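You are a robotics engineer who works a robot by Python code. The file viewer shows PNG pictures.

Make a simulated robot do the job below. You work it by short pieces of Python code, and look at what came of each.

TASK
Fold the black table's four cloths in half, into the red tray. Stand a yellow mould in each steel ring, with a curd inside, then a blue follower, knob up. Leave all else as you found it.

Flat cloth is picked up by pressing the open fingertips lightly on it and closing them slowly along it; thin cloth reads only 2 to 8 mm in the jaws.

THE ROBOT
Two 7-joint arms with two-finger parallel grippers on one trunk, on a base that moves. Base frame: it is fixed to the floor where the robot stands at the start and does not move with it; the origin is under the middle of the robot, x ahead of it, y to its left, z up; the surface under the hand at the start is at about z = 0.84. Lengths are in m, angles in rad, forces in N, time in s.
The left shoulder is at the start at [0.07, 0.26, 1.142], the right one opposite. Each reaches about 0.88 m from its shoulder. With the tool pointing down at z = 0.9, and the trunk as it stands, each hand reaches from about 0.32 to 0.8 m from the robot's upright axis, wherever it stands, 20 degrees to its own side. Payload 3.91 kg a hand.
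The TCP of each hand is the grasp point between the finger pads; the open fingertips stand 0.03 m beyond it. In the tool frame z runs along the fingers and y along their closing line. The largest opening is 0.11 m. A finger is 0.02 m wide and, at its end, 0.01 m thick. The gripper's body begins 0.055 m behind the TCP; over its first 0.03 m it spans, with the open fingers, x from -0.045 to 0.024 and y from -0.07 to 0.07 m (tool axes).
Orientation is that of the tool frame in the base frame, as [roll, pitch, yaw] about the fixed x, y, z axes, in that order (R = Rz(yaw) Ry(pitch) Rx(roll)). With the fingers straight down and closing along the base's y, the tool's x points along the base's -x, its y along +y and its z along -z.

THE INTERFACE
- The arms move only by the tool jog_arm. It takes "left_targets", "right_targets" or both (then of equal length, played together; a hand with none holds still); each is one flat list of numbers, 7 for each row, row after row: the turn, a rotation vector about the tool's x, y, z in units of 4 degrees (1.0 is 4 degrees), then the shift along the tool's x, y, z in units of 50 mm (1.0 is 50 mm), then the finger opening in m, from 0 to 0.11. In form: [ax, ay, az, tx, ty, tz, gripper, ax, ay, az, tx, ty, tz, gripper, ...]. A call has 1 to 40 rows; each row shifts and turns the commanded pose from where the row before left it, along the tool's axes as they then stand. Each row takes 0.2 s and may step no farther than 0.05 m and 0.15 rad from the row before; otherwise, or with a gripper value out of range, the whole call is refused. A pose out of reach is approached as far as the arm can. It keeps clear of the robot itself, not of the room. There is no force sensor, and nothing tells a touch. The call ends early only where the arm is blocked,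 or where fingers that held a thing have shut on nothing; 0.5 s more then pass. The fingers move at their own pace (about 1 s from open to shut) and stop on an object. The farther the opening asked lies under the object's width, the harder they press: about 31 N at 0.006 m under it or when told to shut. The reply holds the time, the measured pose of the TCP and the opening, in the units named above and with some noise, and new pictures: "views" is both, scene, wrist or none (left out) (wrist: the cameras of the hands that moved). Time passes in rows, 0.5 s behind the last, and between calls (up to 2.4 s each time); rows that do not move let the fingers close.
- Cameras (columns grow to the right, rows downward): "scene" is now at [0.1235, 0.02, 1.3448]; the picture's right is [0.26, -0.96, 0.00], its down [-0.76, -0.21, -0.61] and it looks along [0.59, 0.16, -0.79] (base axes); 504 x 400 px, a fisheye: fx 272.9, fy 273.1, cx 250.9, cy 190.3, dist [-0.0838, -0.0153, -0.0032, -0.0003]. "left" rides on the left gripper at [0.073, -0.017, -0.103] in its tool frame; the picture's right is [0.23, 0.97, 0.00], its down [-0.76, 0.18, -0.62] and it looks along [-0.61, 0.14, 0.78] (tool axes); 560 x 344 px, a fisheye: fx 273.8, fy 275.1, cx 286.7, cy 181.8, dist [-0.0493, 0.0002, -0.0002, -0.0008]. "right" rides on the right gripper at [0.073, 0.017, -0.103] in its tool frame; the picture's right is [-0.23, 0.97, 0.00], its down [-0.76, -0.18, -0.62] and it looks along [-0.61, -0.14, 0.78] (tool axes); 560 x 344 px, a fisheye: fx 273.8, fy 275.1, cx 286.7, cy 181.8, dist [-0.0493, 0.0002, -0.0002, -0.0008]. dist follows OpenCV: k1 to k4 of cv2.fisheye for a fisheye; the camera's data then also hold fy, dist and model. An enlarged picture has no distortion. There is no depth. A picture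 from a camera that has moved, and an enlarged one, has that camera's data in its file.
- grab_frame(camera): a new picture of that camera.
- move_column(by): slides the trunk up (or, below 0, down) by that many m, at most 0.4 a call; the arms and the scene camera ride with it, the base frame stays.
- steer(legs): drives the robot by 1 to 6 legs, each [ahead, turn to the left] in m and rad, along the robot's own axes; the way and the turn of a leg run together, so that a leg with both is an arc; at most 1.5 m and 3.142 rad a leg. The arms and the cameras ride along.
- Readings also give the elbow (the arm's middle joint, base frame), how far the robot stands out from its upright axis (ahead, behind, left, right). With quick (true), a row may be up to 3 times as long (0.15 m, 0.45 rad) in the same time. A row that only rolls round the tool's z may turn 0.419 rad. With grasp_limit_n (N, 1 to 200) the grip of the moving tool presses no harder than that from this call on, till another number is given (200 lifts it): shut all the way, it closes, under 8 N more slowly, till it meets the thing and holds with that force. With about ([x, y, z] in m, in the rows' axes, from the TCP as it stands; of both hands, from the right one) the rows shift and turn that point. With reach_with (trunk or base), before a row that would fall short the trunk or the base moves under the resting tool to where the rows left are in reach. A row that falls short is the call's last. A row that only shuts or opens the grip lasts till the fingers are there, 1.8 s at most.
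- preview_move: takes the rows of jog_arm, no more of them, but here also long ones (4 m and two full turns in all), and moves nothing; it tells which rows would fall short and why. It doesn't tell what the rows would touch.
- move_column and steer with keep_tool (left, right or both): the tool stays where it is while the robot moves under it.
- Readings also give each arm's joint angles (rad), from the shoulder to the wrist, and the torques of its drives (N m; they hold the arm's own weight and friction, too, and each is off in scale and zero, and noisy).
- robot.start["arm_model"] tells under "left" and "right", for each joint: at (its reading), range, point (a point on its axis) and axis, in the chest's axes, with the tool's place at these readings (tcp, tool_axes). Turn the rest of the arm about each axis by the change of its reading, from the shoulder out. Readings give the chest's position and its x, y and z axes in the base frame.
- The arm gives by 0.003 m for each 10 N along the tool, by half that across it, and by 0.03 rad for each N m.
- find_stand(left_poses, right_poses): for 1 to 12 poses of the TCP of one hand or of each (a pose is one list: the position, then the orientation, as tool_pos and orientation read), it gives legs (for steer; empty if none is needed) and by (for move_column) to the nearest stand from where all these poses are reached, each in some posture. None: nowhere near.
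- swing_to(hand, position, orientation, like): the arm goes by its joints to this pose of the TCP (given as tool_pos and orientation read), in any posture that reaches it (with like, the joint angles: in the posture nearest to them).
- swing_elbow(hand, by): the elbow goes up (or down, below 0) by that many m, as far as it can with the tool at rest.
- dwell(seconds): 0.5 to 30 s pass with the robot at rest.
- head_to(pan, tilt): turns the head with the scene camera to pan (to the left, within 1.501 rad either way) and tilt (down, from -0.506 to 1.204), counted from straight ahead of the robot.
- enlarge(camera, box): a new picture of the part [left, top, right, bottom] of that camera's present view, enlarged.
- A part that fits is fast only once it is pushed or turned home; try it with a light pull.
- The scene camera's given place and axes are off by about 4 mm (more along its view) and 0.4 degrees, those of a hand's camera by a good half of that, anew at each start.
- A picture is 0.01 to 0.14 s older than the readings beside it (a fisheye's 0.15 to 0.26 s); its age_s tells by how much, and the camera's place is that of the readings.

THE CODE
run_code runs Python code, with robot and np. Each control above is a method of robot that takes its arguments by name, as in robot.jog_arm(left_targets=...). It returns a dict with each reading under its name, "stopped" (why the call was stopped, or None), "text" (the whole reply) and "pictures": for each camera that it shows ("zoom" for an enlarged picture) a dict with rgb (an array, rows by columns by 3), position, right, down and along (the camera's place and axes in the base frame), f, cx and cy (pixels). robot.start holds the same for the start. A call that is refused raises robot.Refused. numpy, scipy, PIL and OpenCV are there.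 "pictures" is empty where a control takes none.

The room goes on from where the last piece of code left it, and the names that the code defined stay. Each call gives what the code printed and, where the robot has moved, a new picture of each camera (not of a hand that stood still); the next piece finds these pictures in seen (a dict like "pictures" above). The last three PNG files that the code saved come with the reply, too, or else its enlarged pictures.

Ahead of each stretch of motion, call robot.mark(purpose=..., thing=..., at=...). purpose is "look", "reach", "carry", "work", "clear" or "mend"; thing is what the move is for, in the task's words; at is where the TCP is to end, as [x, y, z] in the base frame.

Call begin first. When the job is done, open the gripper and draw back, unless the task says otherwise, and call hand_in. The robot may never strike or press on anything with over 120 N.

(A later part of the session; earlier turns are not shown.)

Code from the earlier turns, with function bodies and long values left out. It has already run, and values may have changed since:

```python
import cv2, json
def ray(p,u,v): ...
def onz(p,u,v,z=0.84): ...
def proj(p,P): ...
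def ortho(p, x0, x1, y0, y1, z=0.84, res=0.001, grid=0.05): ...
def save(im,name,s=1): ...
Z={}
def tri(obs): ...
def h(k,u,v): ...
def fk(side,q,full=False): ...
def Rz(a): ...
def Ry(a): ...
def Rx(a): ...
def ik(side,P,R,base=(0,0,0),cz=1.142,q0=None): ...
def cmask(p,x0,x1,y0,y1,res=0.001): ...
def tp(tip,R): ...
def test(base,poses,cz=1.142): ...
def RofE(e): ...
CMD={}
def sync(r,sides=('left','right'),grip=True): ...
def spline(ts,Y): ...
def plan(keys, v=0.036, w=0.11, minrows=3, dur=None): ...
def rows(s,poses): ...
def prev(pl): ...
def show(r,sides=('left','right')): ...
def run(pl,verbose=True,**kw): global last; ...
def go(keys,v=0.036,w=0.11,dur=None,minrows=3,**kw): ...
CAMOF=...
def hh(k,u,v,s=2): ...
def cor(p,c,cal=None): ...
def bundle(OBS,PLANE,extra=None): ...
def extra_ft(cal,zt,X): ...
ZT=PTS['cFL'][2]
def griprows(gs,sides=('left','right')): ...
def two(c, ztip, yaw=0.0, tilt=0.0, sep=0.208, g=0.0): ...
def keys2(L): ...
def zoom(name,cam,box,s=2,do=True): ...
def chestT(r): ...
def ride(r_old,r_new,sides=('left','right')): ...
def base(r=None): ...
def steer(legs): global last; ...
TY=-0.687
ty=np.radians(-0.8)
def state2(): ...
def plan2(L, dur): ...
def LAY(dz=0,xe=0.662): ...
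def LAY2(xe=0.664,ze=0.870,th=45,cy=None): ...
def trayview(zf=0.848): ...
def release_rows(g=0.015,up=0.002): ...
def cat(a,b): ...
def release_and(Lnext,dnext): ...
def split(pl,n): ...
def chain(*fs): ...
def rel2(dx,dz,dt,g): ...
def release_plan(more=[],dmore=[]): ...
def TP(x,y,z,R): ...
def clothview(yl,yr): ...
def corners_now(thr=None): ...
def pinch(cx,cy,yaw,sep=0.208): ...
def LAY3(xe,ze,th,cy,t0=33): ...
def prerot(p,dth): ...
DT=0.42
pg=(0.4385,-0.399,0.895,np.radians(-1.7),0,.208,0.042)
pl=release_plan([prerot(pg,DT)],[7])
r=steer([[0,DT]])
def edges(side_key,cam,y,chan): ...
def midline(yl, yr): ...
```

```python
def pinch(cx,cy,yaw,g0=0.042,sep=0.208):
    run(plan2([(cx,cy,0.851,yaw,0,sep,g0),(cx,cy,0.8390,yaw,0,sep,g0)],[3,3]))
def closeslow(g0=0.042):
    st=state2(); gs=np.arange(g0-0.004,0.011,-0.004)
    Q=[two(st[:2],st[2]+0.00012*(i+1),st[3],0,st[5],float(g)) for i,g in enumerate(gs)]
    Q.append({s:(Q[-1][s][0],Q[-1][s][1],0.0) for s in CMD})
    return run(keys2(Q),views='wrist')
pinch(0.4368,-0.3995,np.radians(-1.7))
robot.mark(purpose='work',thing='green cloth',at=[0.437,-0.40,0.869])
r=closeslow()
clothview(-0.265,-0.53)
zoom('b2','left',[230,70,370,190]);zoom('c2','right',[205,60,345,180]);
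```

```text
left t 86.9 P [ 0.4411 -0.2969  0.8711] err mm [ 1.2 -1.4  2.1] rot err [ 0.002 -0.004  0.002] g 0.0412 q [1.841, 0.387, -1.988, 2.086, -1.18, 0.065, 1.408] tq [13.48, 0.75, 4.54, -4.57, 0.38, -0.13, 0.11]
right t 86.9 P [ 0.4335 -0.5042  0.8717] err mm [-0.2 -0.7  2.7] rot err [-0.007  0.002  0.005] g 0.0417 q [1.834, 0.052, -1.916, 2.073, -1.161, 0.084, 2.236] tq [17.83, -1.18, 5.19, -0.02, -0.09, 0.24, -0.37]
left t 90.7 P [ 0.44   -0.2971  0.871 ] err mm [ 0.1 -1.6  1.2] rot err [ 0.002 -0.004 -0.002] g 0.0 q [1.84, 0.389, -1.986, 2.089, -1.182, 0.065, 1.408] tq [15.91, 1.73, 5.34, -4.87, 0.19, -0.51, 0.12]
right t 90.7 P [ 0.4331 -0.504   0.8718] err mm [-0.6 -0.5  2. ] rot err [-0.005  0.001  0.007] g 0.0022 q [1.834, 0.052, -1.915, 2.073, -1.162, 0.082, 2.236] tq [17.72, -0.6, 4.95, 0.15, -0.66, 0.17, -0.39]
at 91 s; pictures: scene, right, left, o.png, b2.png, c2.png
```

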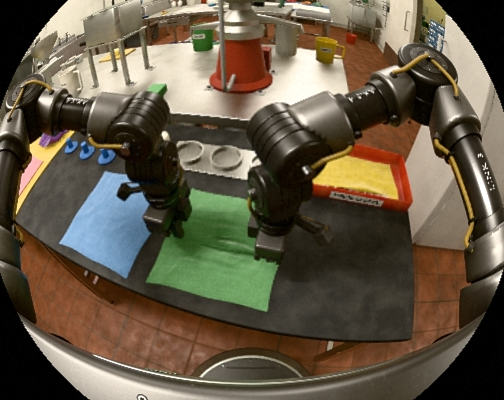

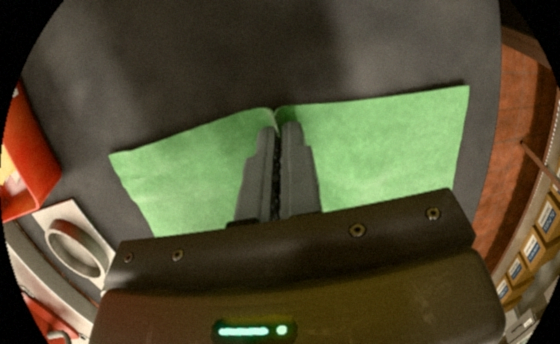

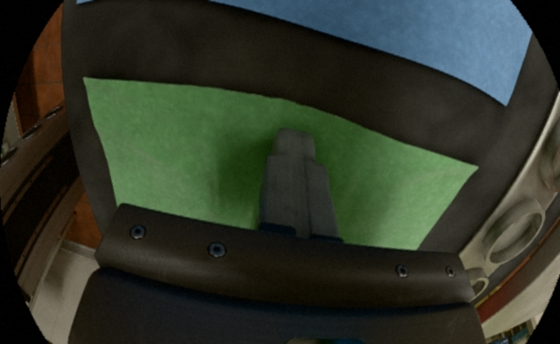

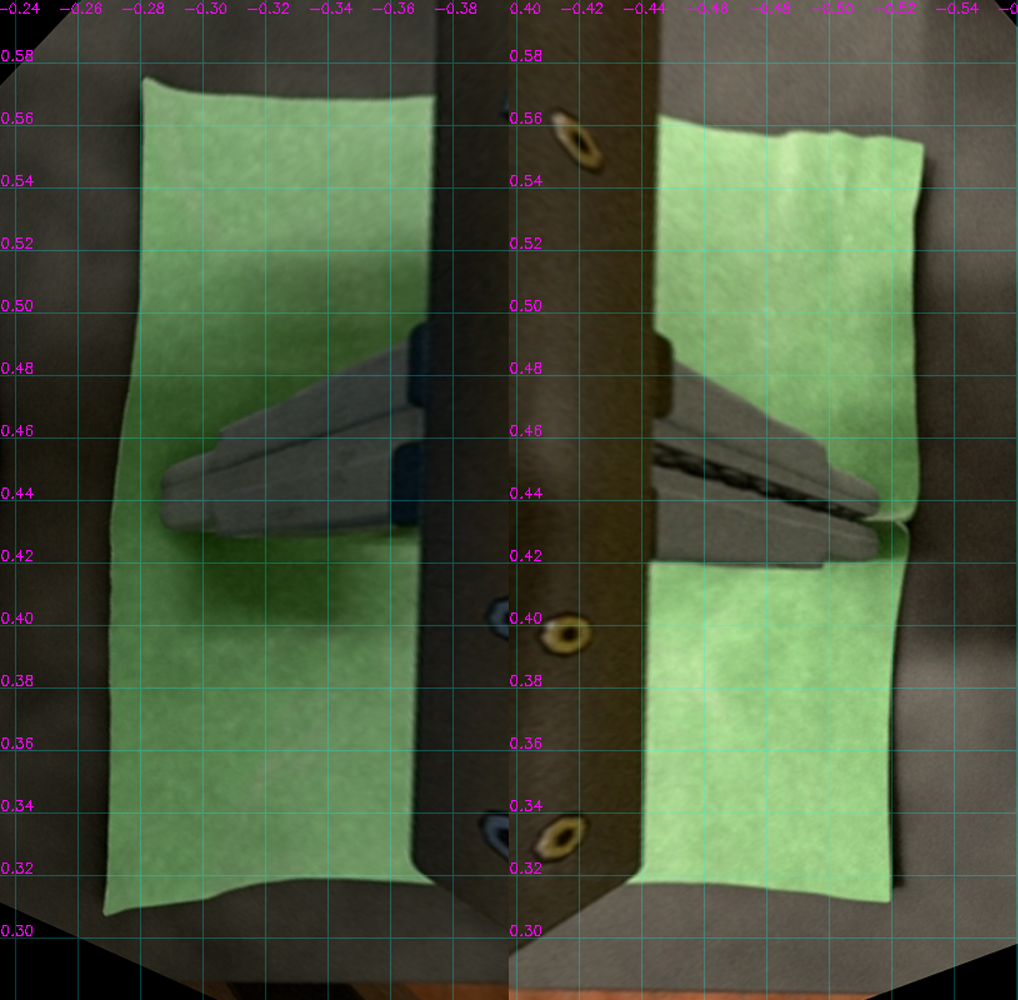

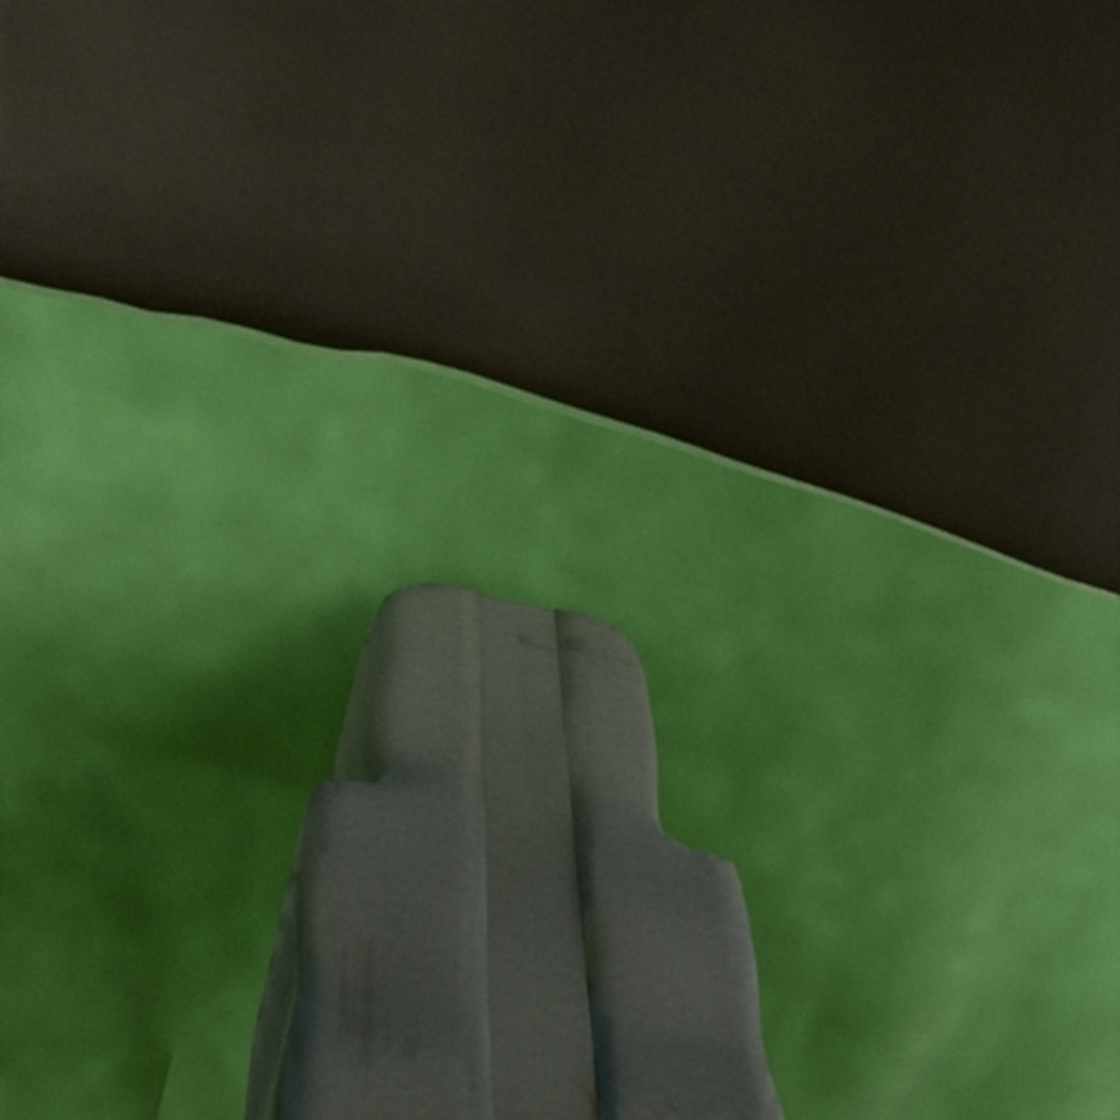

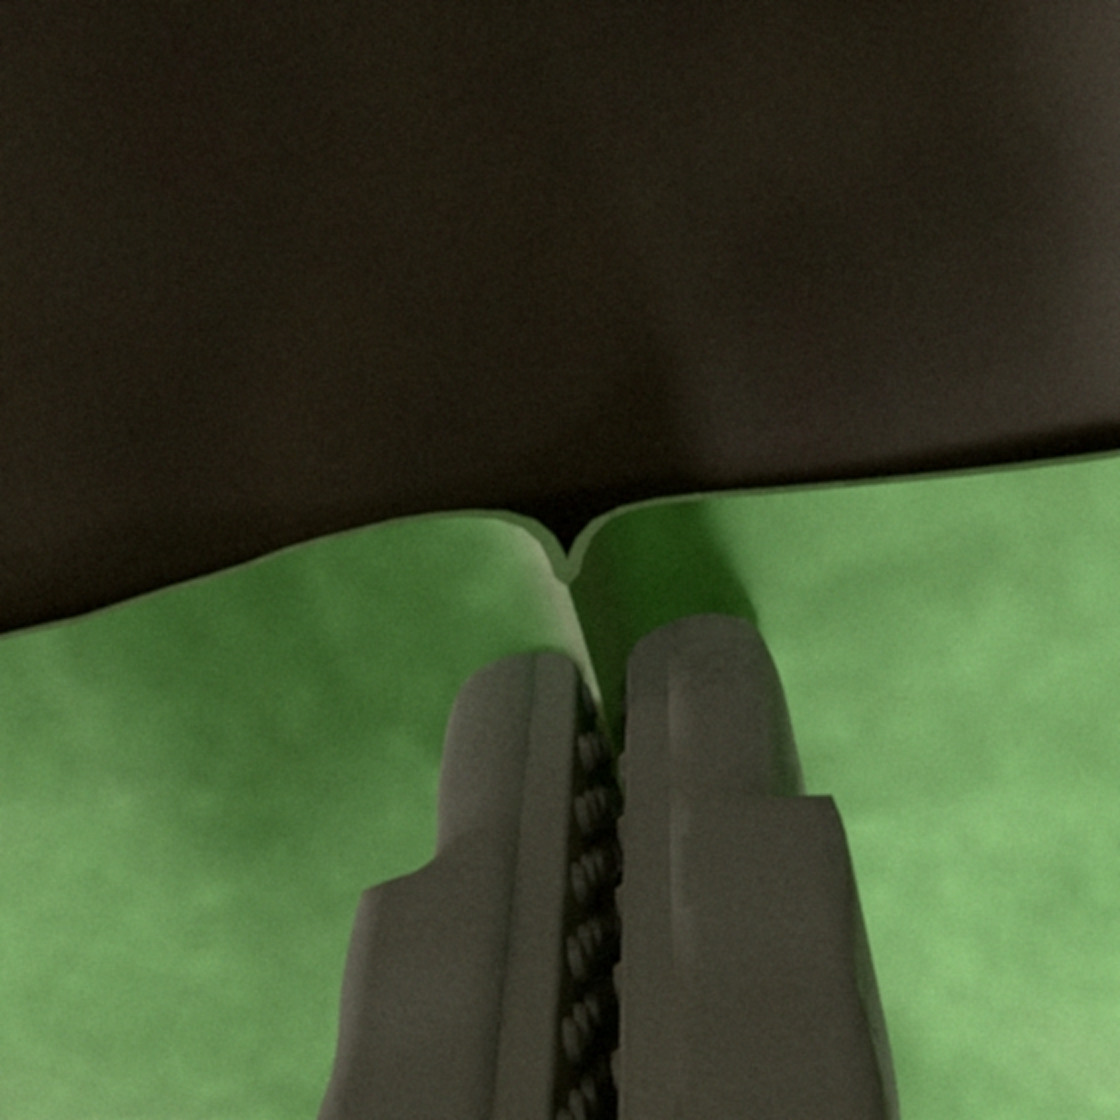

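```python
robot.mark(purpose='mend',thing='green cloth',at=[0.441,-0.296,0.869])
Rl=CMD['left'][1]
r=go({'left':[([0.4403,-0.2945,0.881],Rl,0.0),([0.4403,-0.2945,0.883],Rl,0.056)]},dur=[2,3],views='wrist')
clothview(-0.265,-0.53)
midline(-0.299,-0.503)
```

```text
left t 92.2 P [ 0.4408 -0.2959  0.8823] err mm [ 0.5 -1.4 -0.7] rot err [ 0.002 -0.004 -0.002] g 0.056 q [1.862, 0.396, -1.972, 2.098, -1.192, 0.089, 1.414] tq [17.36, 2.46, 6.17, -4.09, 0.11, 0.16, 0.15]
left 0.57 0.3112 0.4406 right 0.5571999999999999 0.31399999999999995 0.43559999999999993
at 92 s; pictures: scene, left, o.png
```

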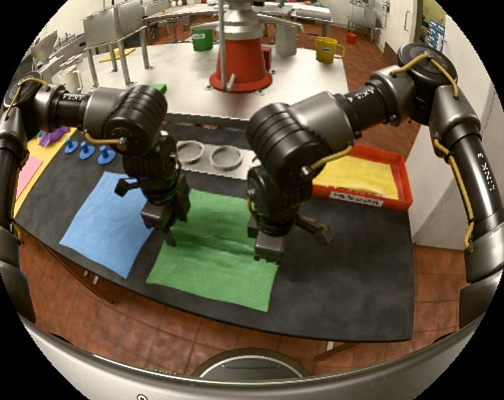

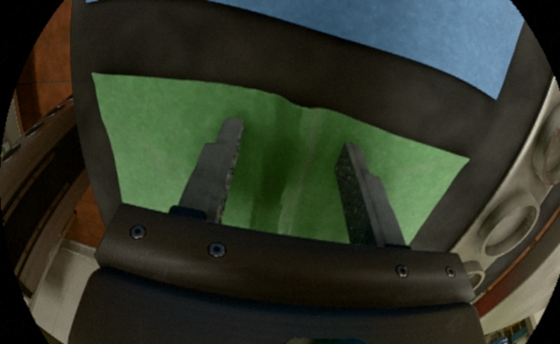

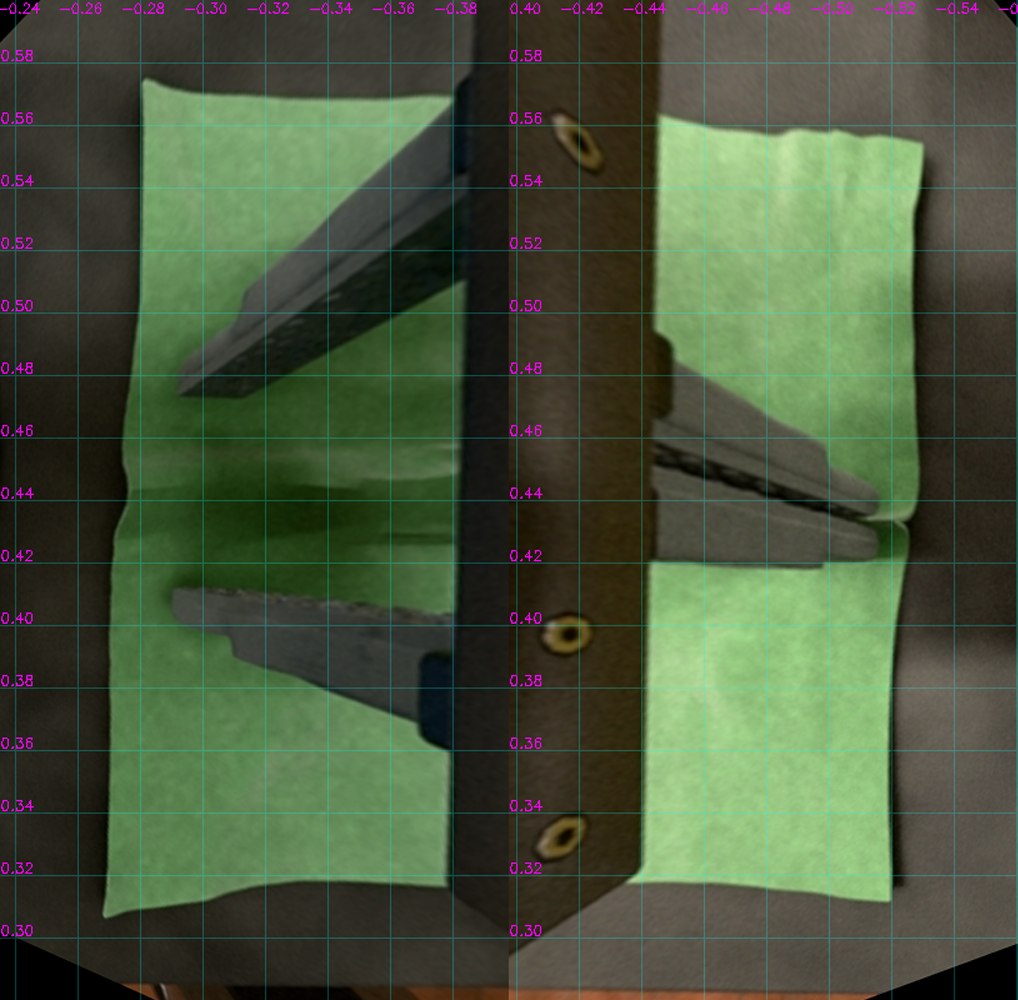

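```python
r=go({'left':[([0.4405,-0.2955,0.877],Rl,0.04),([0.4405,-0.2955,0.8688],Rl,0.04)]},dur=[2.5,2.5])
P=CMD['left'][0]
r=run({'left':[(P+[0,0,0.00003*(i+1)],Rl,g) for i,g in enumerate([0.0365,0.033,0.0295,0.026,0.0225,0.019,0.0155,0.012])]+[(P+[0,0,0.00024],Rl,0.0)]},views='wrist')
clothview(-0.265,-0.53)
zoom('b2','left',[230,70,370,190]);
```

```text
left t 93.5 P [ 0.4418 -0.2967  0.8711] err mm [ 1.3 -1.2  2.3] rot err [ 0.004 -0.004 -0.002] g 0.0403 q [1.854, 0.384, -2.002, 2.086, -1.166, 0.072, 1.407] tq [15.27, 0.98, 4.82, -4.8, 0.26, 0.07, 0.06]
left t 101.1 P [ 0.4416 -0.2968  0.871 ] err mm [ 1.1 -1.3  2. ] rot err [ 0.005 -0.009  0.002] g 0.0028 q [1.854, 0.384, -2.002, 2.091, -1.169, 0.063, 1.415] tq [13.6, 1.73, 4.13, -3.48, 0.11, 0.41, 0.03]
at 101 s; pictures: scene, left, o.png, b2.png
```

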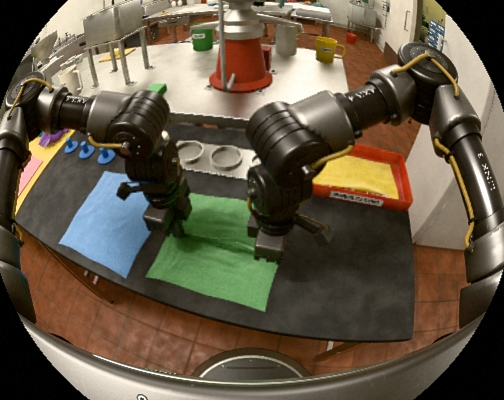

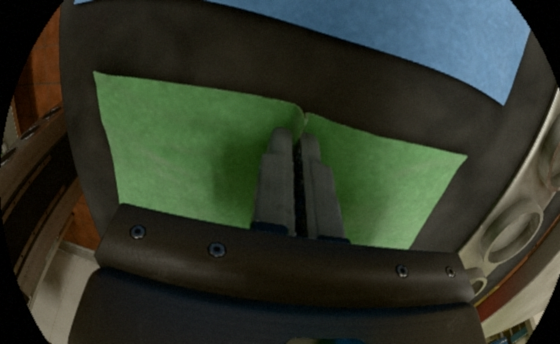

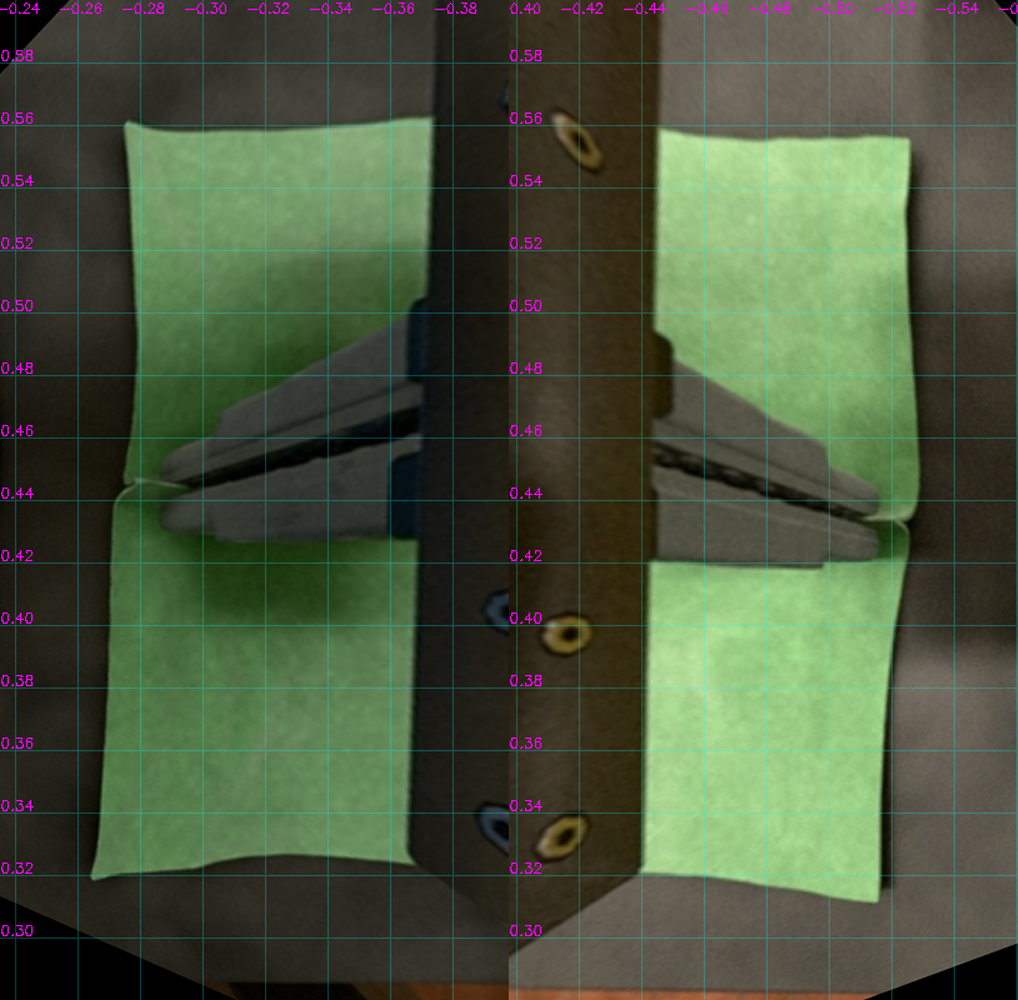

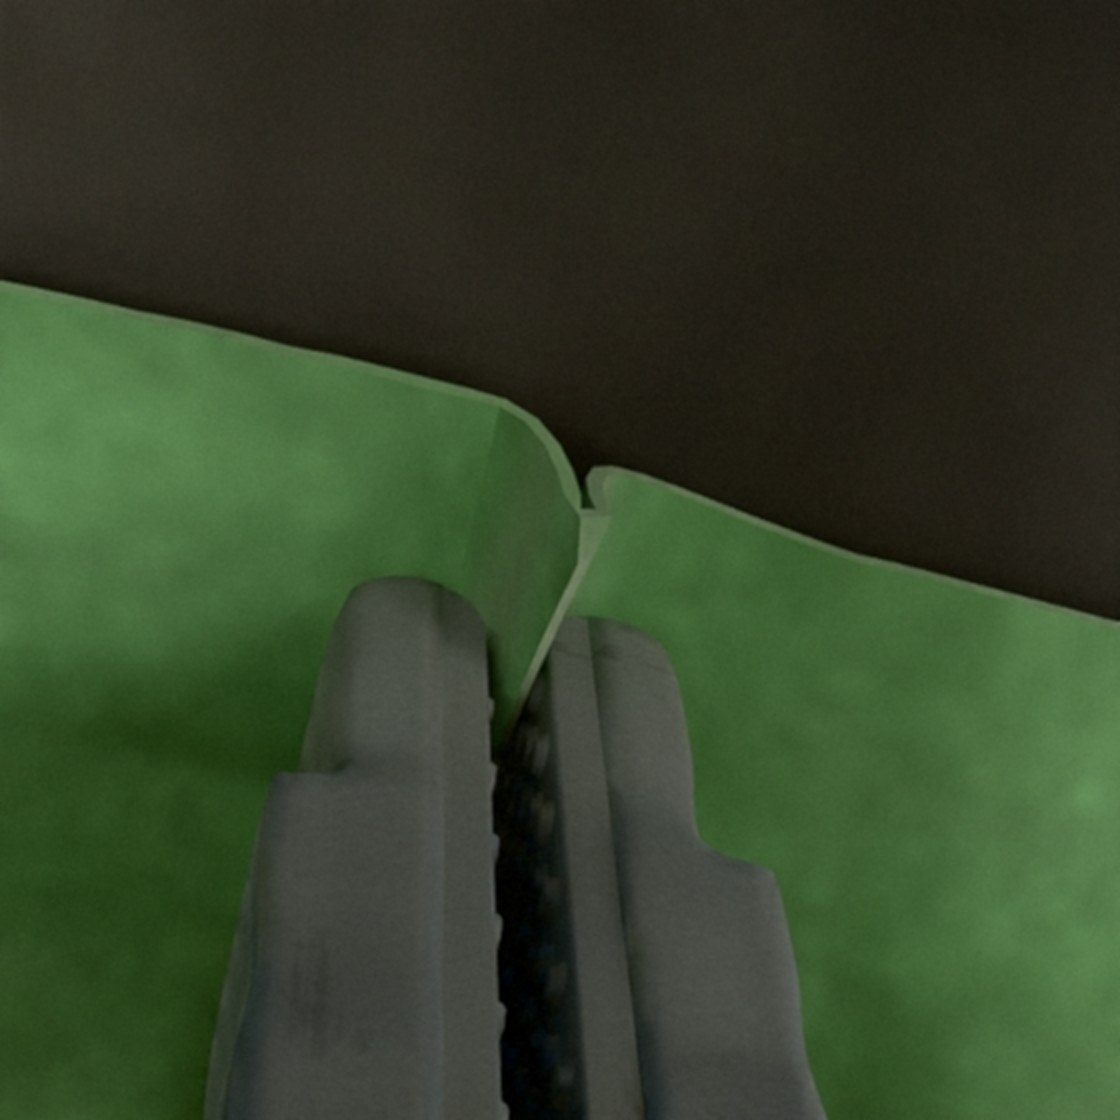

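```python
robot.mark(purpose='work',thing='green cloth',at=[0.55,-0.44,1.07])
st=state2(); print(np.round(st,4))
DT=-0.21-base()[2]
pl=plan2([(st[0],st[1],0.90,st[3],0,.208,0),(st[0]+0.01,st[1],0.99,st[3]+0.03,1,.208,0),prerot((0.53,-0.66,1.04,-0.17,8,.208,0),DT)],[3,3,5])
print(len(pl['left']),prev(pl))
r=run(pl)
robot.mark(purpose='carry',thing='green cloth',at=[0.647,TY,0.896])
r=steer([[0,DT]]); show(r)
zoom('a','scene',[150,100,360,240]);zoom('b','left',[200,20,400,200]);zoom('c','right',[180,20,380,200]);
```

```text
[ 0.4371 -0.3995  0.8394 -0.0326  0.      0.2081  0.    ]
11 every row is in reach
left t 103.8 P [ 0.4999 -0.348   1.0693] err mm [-0.2 -1.3 -0.4] rot err [ 0.003 -0.004  0.002] g 0.0028 q [2.286, 0.227, -1.936, 1.887, -1.19, 0.459, 1.688] tq [16.29, 4.25, 5.81, -7.91, 0.0, -0.13, 0.09]
right t 103.8 P [ 0.5552 -0.5463  1.0707] err mm [1.4 1.4 1. ] rot err [-0.006  0.006  0.004] g 0.0022 q [2.274, 0.253, -1.943, 1.854, -1.203, 0.469, 1.539] tq [18.2, -0.93, 5.06, -3.84, -0.29, -0.05, -0.43]
base [ 0.0431 -0.5497 -0.2152]
left t 105.7 P [ 0.5436 -0.5594  1.0688] err mm [ 0.  -1.  -0.9] rot err [ 0.001 -0.007  0.002] g 0.0028 q [2.285, 0.227, -1.936, 1.887, -1.19, 0.457, 1.686] tq [15.3, 4.02, 5.43, -7.95, 0.15, -0.12, 0.1]
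right t 105.7 P [ 0.5087 -0.7629  1.0702] err mm [1.4 0.3 0.5] rot err [-0.003  0.01   0.006] g 0.0022 q [2.274, 0.255, -1.943, 1.857, -1.203, 0.468, 1.539] tq [18.53, -0.6, 5.08, -3.78, -0.36, -0.01, -0.37]
at 106 s; pictures: scene, right, left, a.png, b.png, c.png
```

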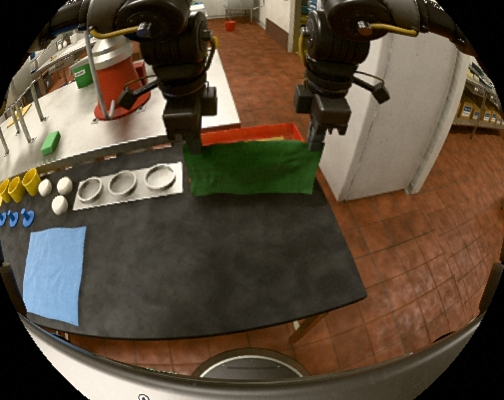

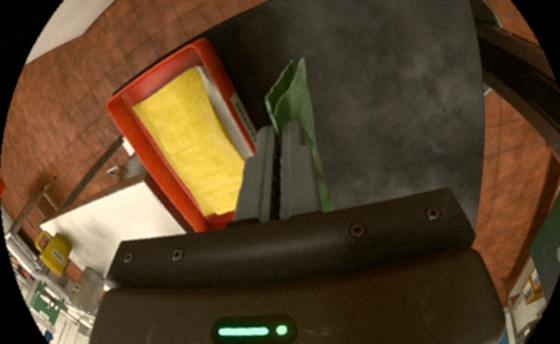

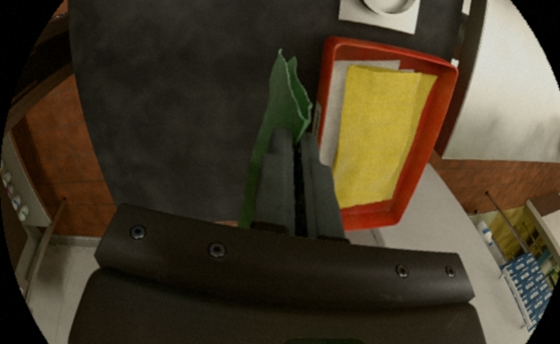

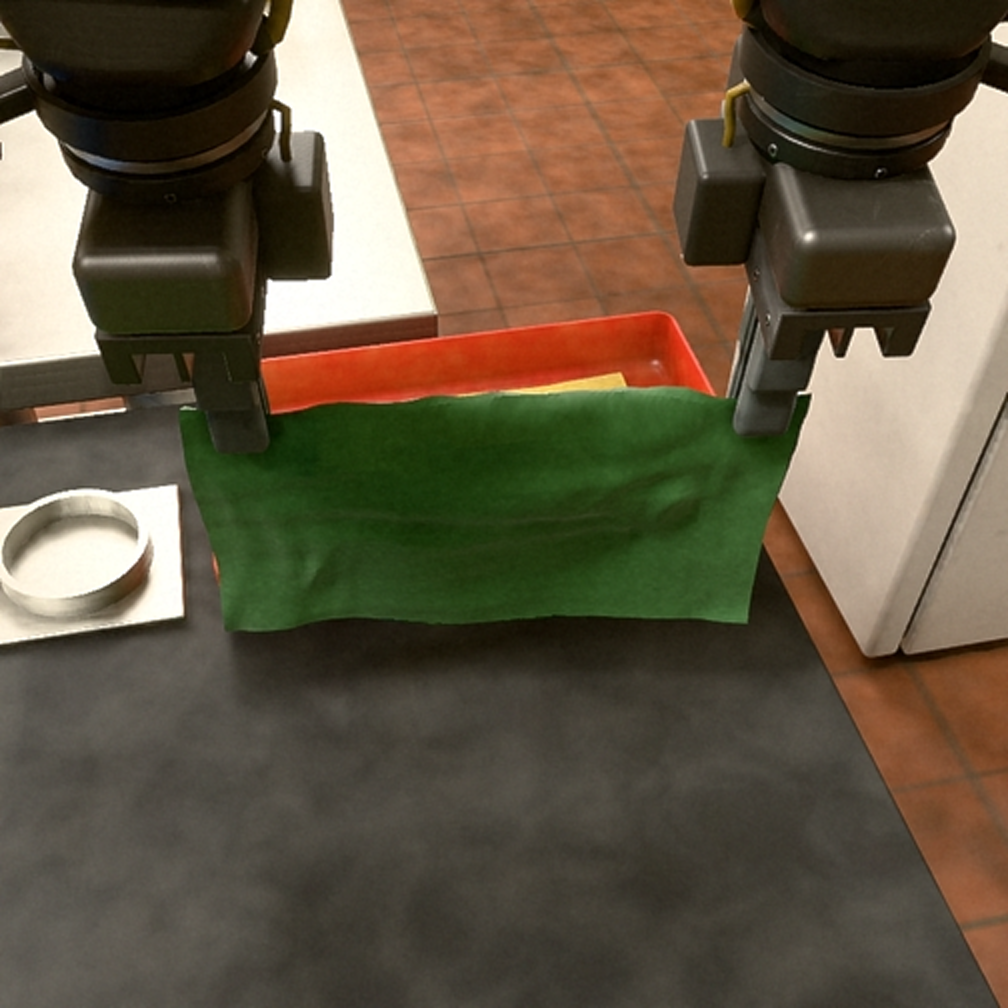

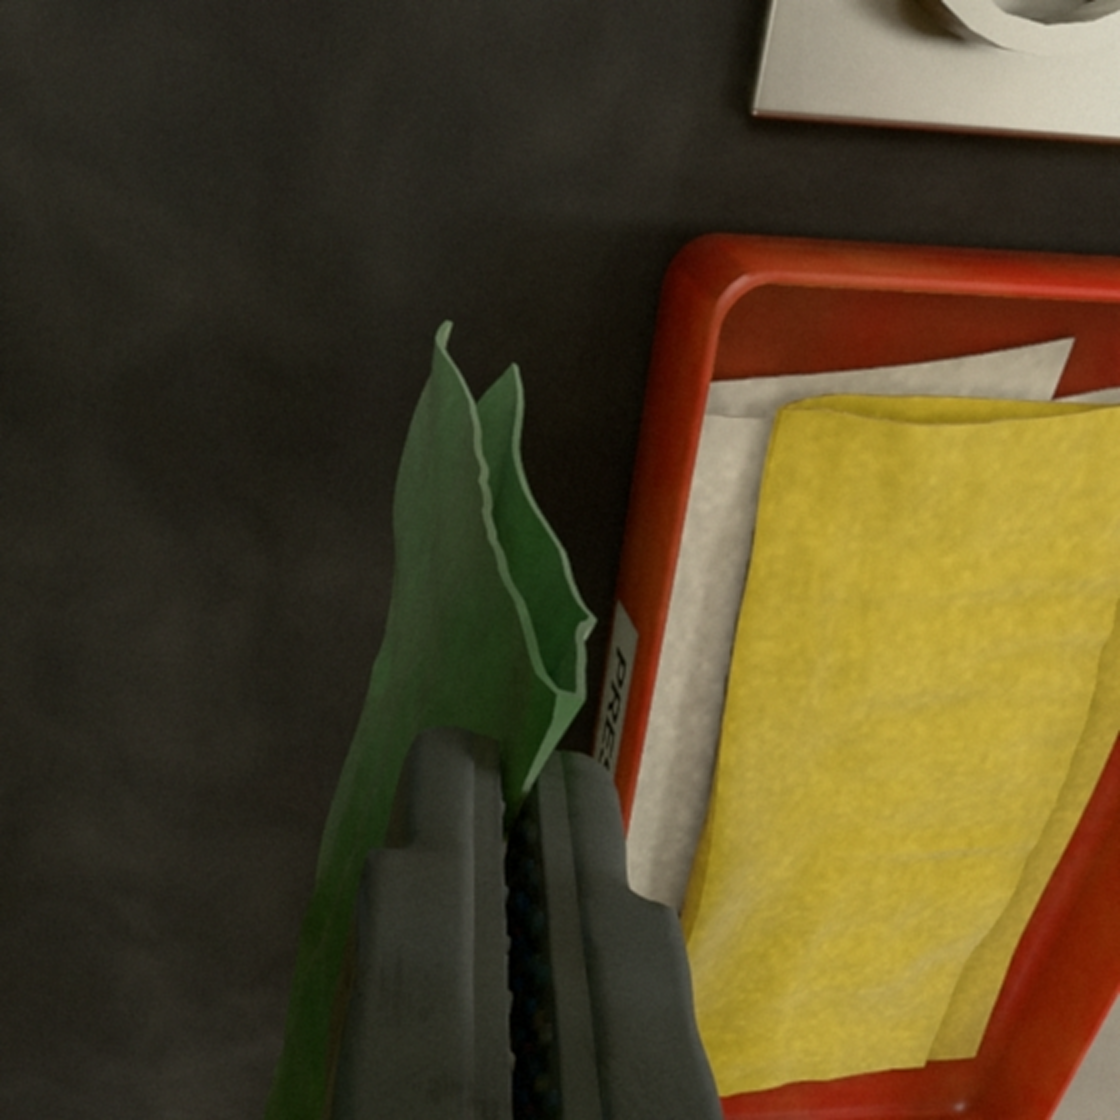

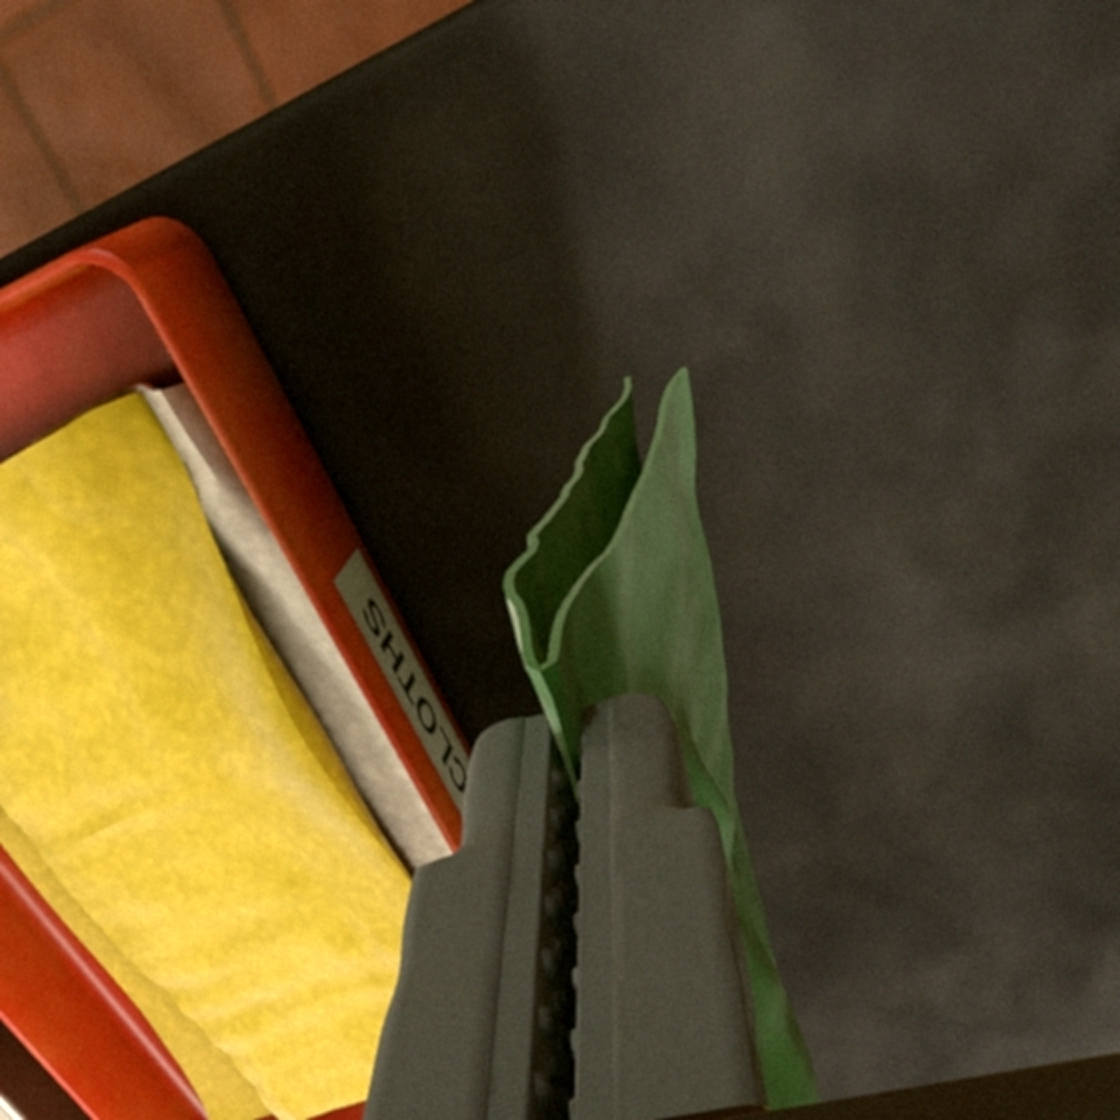

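```python
robot.mark(purpose='carry',thing='green cloth',at=[0.651,TY,0.896])
def LAY4(xe,ze,th,cy):
    return [(0.835,cy,1.025,ty,th-3,.208,0),(0.827,cy,0.972,ty,th,.208,0),(0.778,cy,0.929,ty,th,.208,0),(0.737,cy,0.906,ty,th,.208,0),(0.70,cy,ze+0.016,ty,th,.208,0),(xe,cy,ze,ty,th,.208,0)],[3.5,3,2.5,2.5,3.5]
L,d=LAY4(0.668,0.872,38,TY)
pl=plan2([(0.70,TY+0.005,1.04,-0.05,22,.208,0)]+L,[6,5]+d)
print(len(pl['left']),prev(pl))
r=run(pl,views='both')
trayview(0.858)
save(Z['b']['rgb'],'b.png',2);save(Z['c']['rgb'],'c.png',2)
```

```text
26 every row is in reach
left t 112.0 P [ 0.6516 -0.5837  0.896 ] err mm [ 0.6 -0.9  0.4] rot err [-0.002 -0.008  0.002] g 0.0028 q [1.874, 0.063, -2.135, 1.777, -1.197, -0.447, 1.916] tq [18.95, 3.35, 5.45, -5.49, -0.4, -0.49, 0.16]
right t 112.0 P [ 0.6476 -0.7905  0.8943] err mm [-0.5  0.2 -1.3] rot err [0.002 0.009 0.006] g 0.0022 q [1.813, 0.291, -2.077, 1.721, -0.86, -0.442, 1.168] tq [22.75, -1.18, 6.28, -1.28, 0.32, -0.56, -0.42]
at 112 s; pictures: scene, right, left, o.png, b.png, c.png
```

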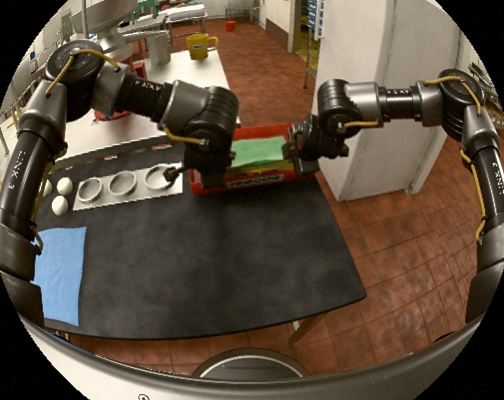

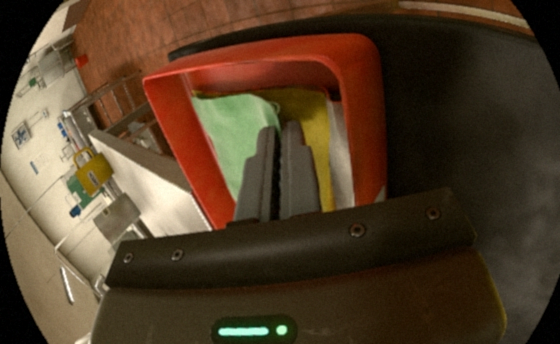

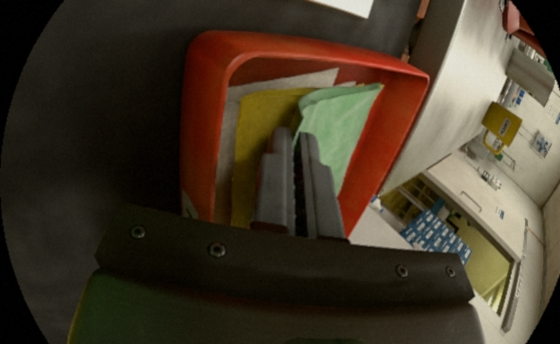

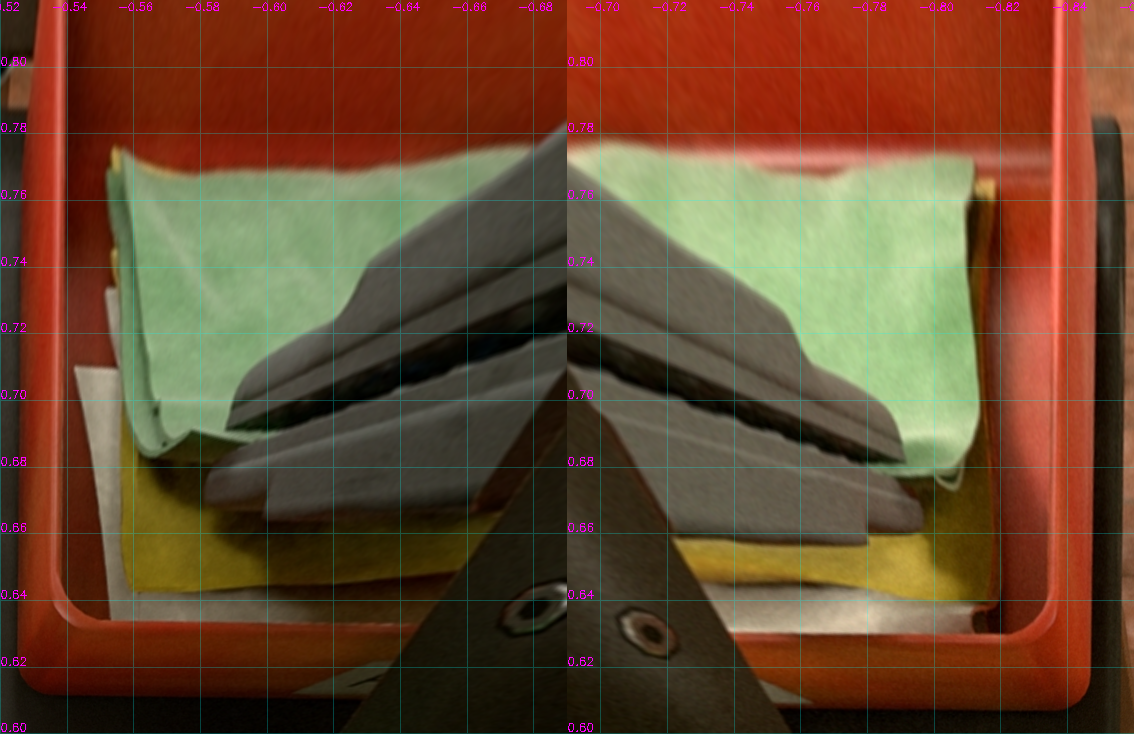

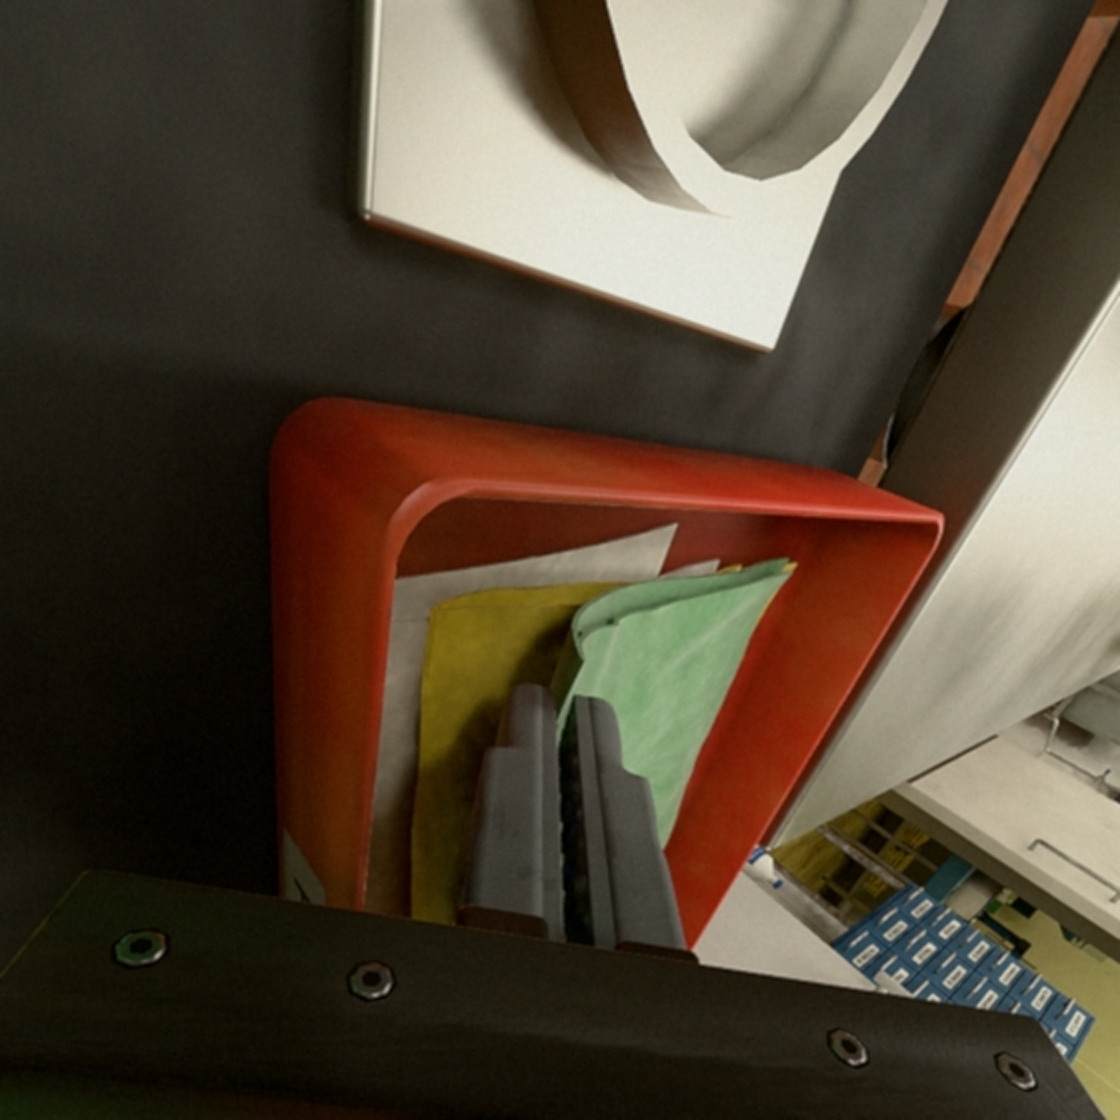

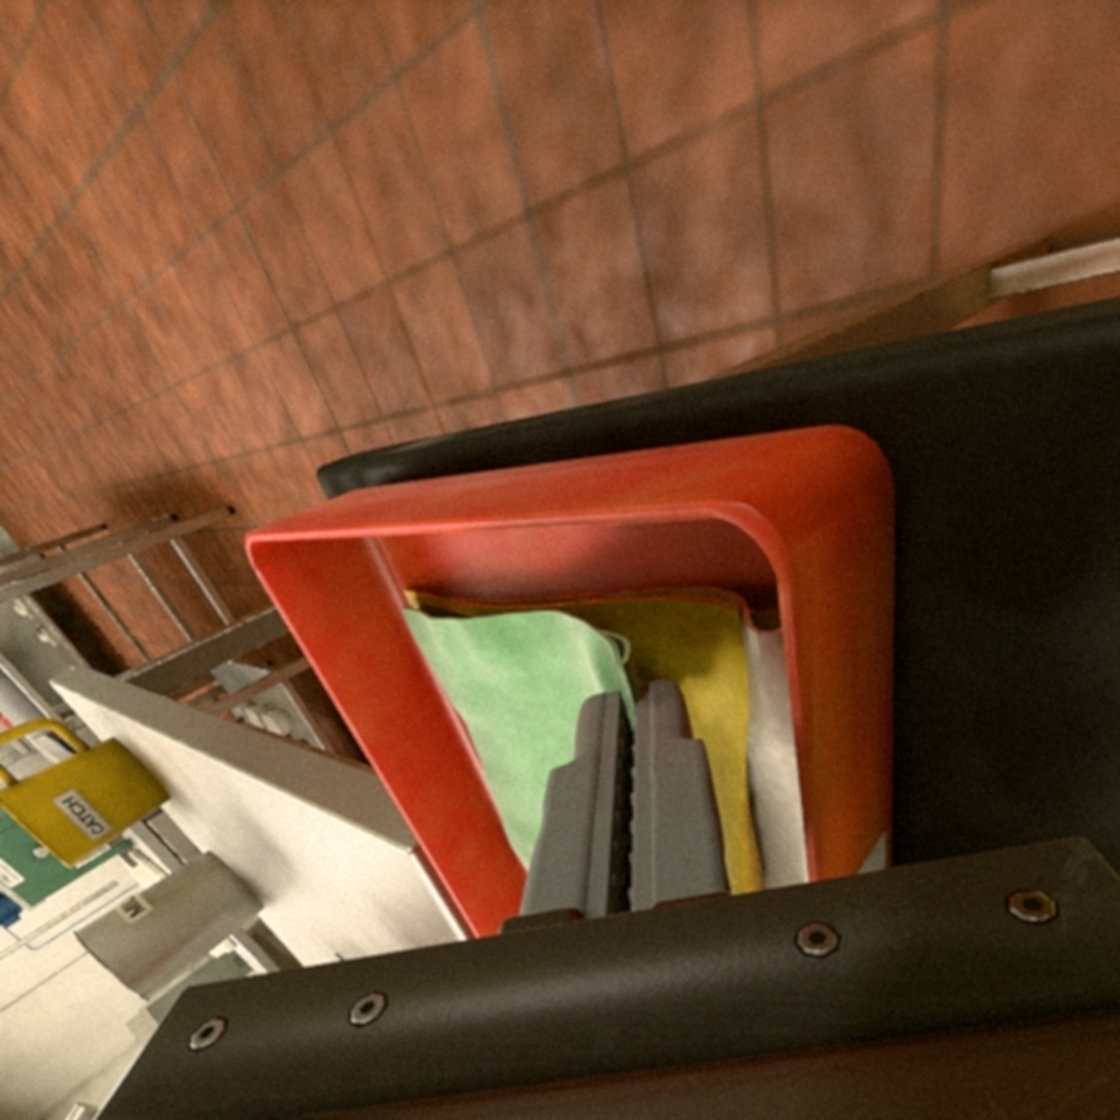

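```python
robot.mark(purpose='clear',thing='green cloth',at=[0.63,-0.55,0.94])
DT=0.62-base()[2]
pb=(0.441,-0.102,0.912,np.radians(-1.7),0,.208,0.046)
print(prerot(pb,DT))
pl=chain(lambda:plan2([rel2(0,0.003,0,0)],[1]),lambda:griprows([0.014]),
   lambda:plan2([rel2(-0.018,0.024,-2,0.017),(0.63,-0.665,0.935,-0.15,24,.208,0.03),prerot(pb,DT)],[2.5,2.5,7]))
print(len(pl['left']),prev(pl))
print(min((p[0]+0.03*p[1][:,2])[2] for s in pl for p in pl[s][6:]))
```

```text
(np.float64(0.642690178236232), np.float64(-0.544818529912527), 0.912, np.float64(-0.8645215258291663), 0, 0.208, 0.046)
15 every row is in reach
0.912
at 112 s; pictures: scene
```

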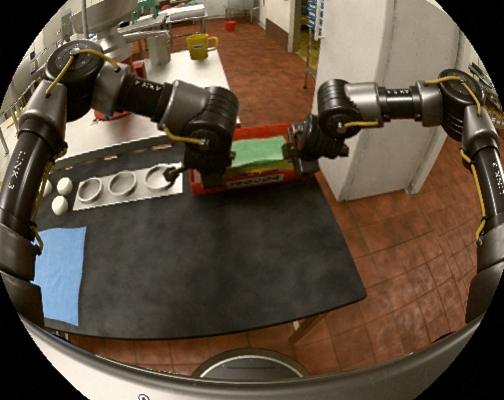

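```python
r=run(pl,views='both')
zoom('L5','left',[130,0,430,230]); zoom('a','scene',[170,100,340,220]); Z['L5f']=r['pictures']['left']; CAMOF['L5f']='left'
robot.mark(purpose='reach',thing='blue cloth',at=[0.441,-0.102,0.869])
r=steer([[0,DT]]); show(r); print(np.round(state2(),4))
clothview(0.03,-0.235)
ml=midline(0.002,-0.206)
```

```text
left t 116.0 P [ 0.7219 -0.4784  0.9426] err mm [ 0.1 -1.1  0.6] rot err [-0.001 -0.004  0.001] g 0.0445 q [1.936, 0.22, -2.229, 1.148, -1.178, 0.553, 0.274] tq [21.81, 2.32, 4.17, -7.99, 0.16, 0.12, 0.12]
right t 116.0 P [ 0.5627 -0.6125  0.9412] err mm [-0.9 -0.2 -0.8] rot err [-0.002  0.01   0.   ] g 0.0442 q [1.927, -0.185, -1.937, 1.325, -1.236, 0.45, 2.168] tq [21.39, 2.24, 5.35, -2.49, -0.27, 0.11, -0.37]
base [ 0.043  -0.5508  0.6066]
left t 118.7 P [ 0.4528 -0.0039  0.9423] err mm [ 1.2 -0.4  0.4] rot err [ 0.002 -0.006  0.003] g 0.0445 q [1.936, 0.218, -2.229, 1.148, -1.176, 0.552, 0.276] tq [22.41, 1.49, 4.57, -8.06, 0.05, 0.02, 0.15]
right t 118.7 P [ 0.4428 -0.2128  0.9412] err mm [ 0.1 -1.4 -0.7] rot err [-0.009  0.004  0.003] g 0.0442 q [1.927, -0.183, -1.937, 1.326, -1.237, 0.449, 2.166] tq [21.12, 2.09, 5.39, -2.47, -0.18, 0.06, -0.41]
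[ 0.4472 -0.1075  0.9119 -0.0431  0.      0.208   0.046 ]
left 0.5784 0.3102 0.44430000000000003 right 0.573 0.30299999999999994 0.43799999999999994
at 119 s; pictures: scene, right, left, L5.png, a.png, o.png
```

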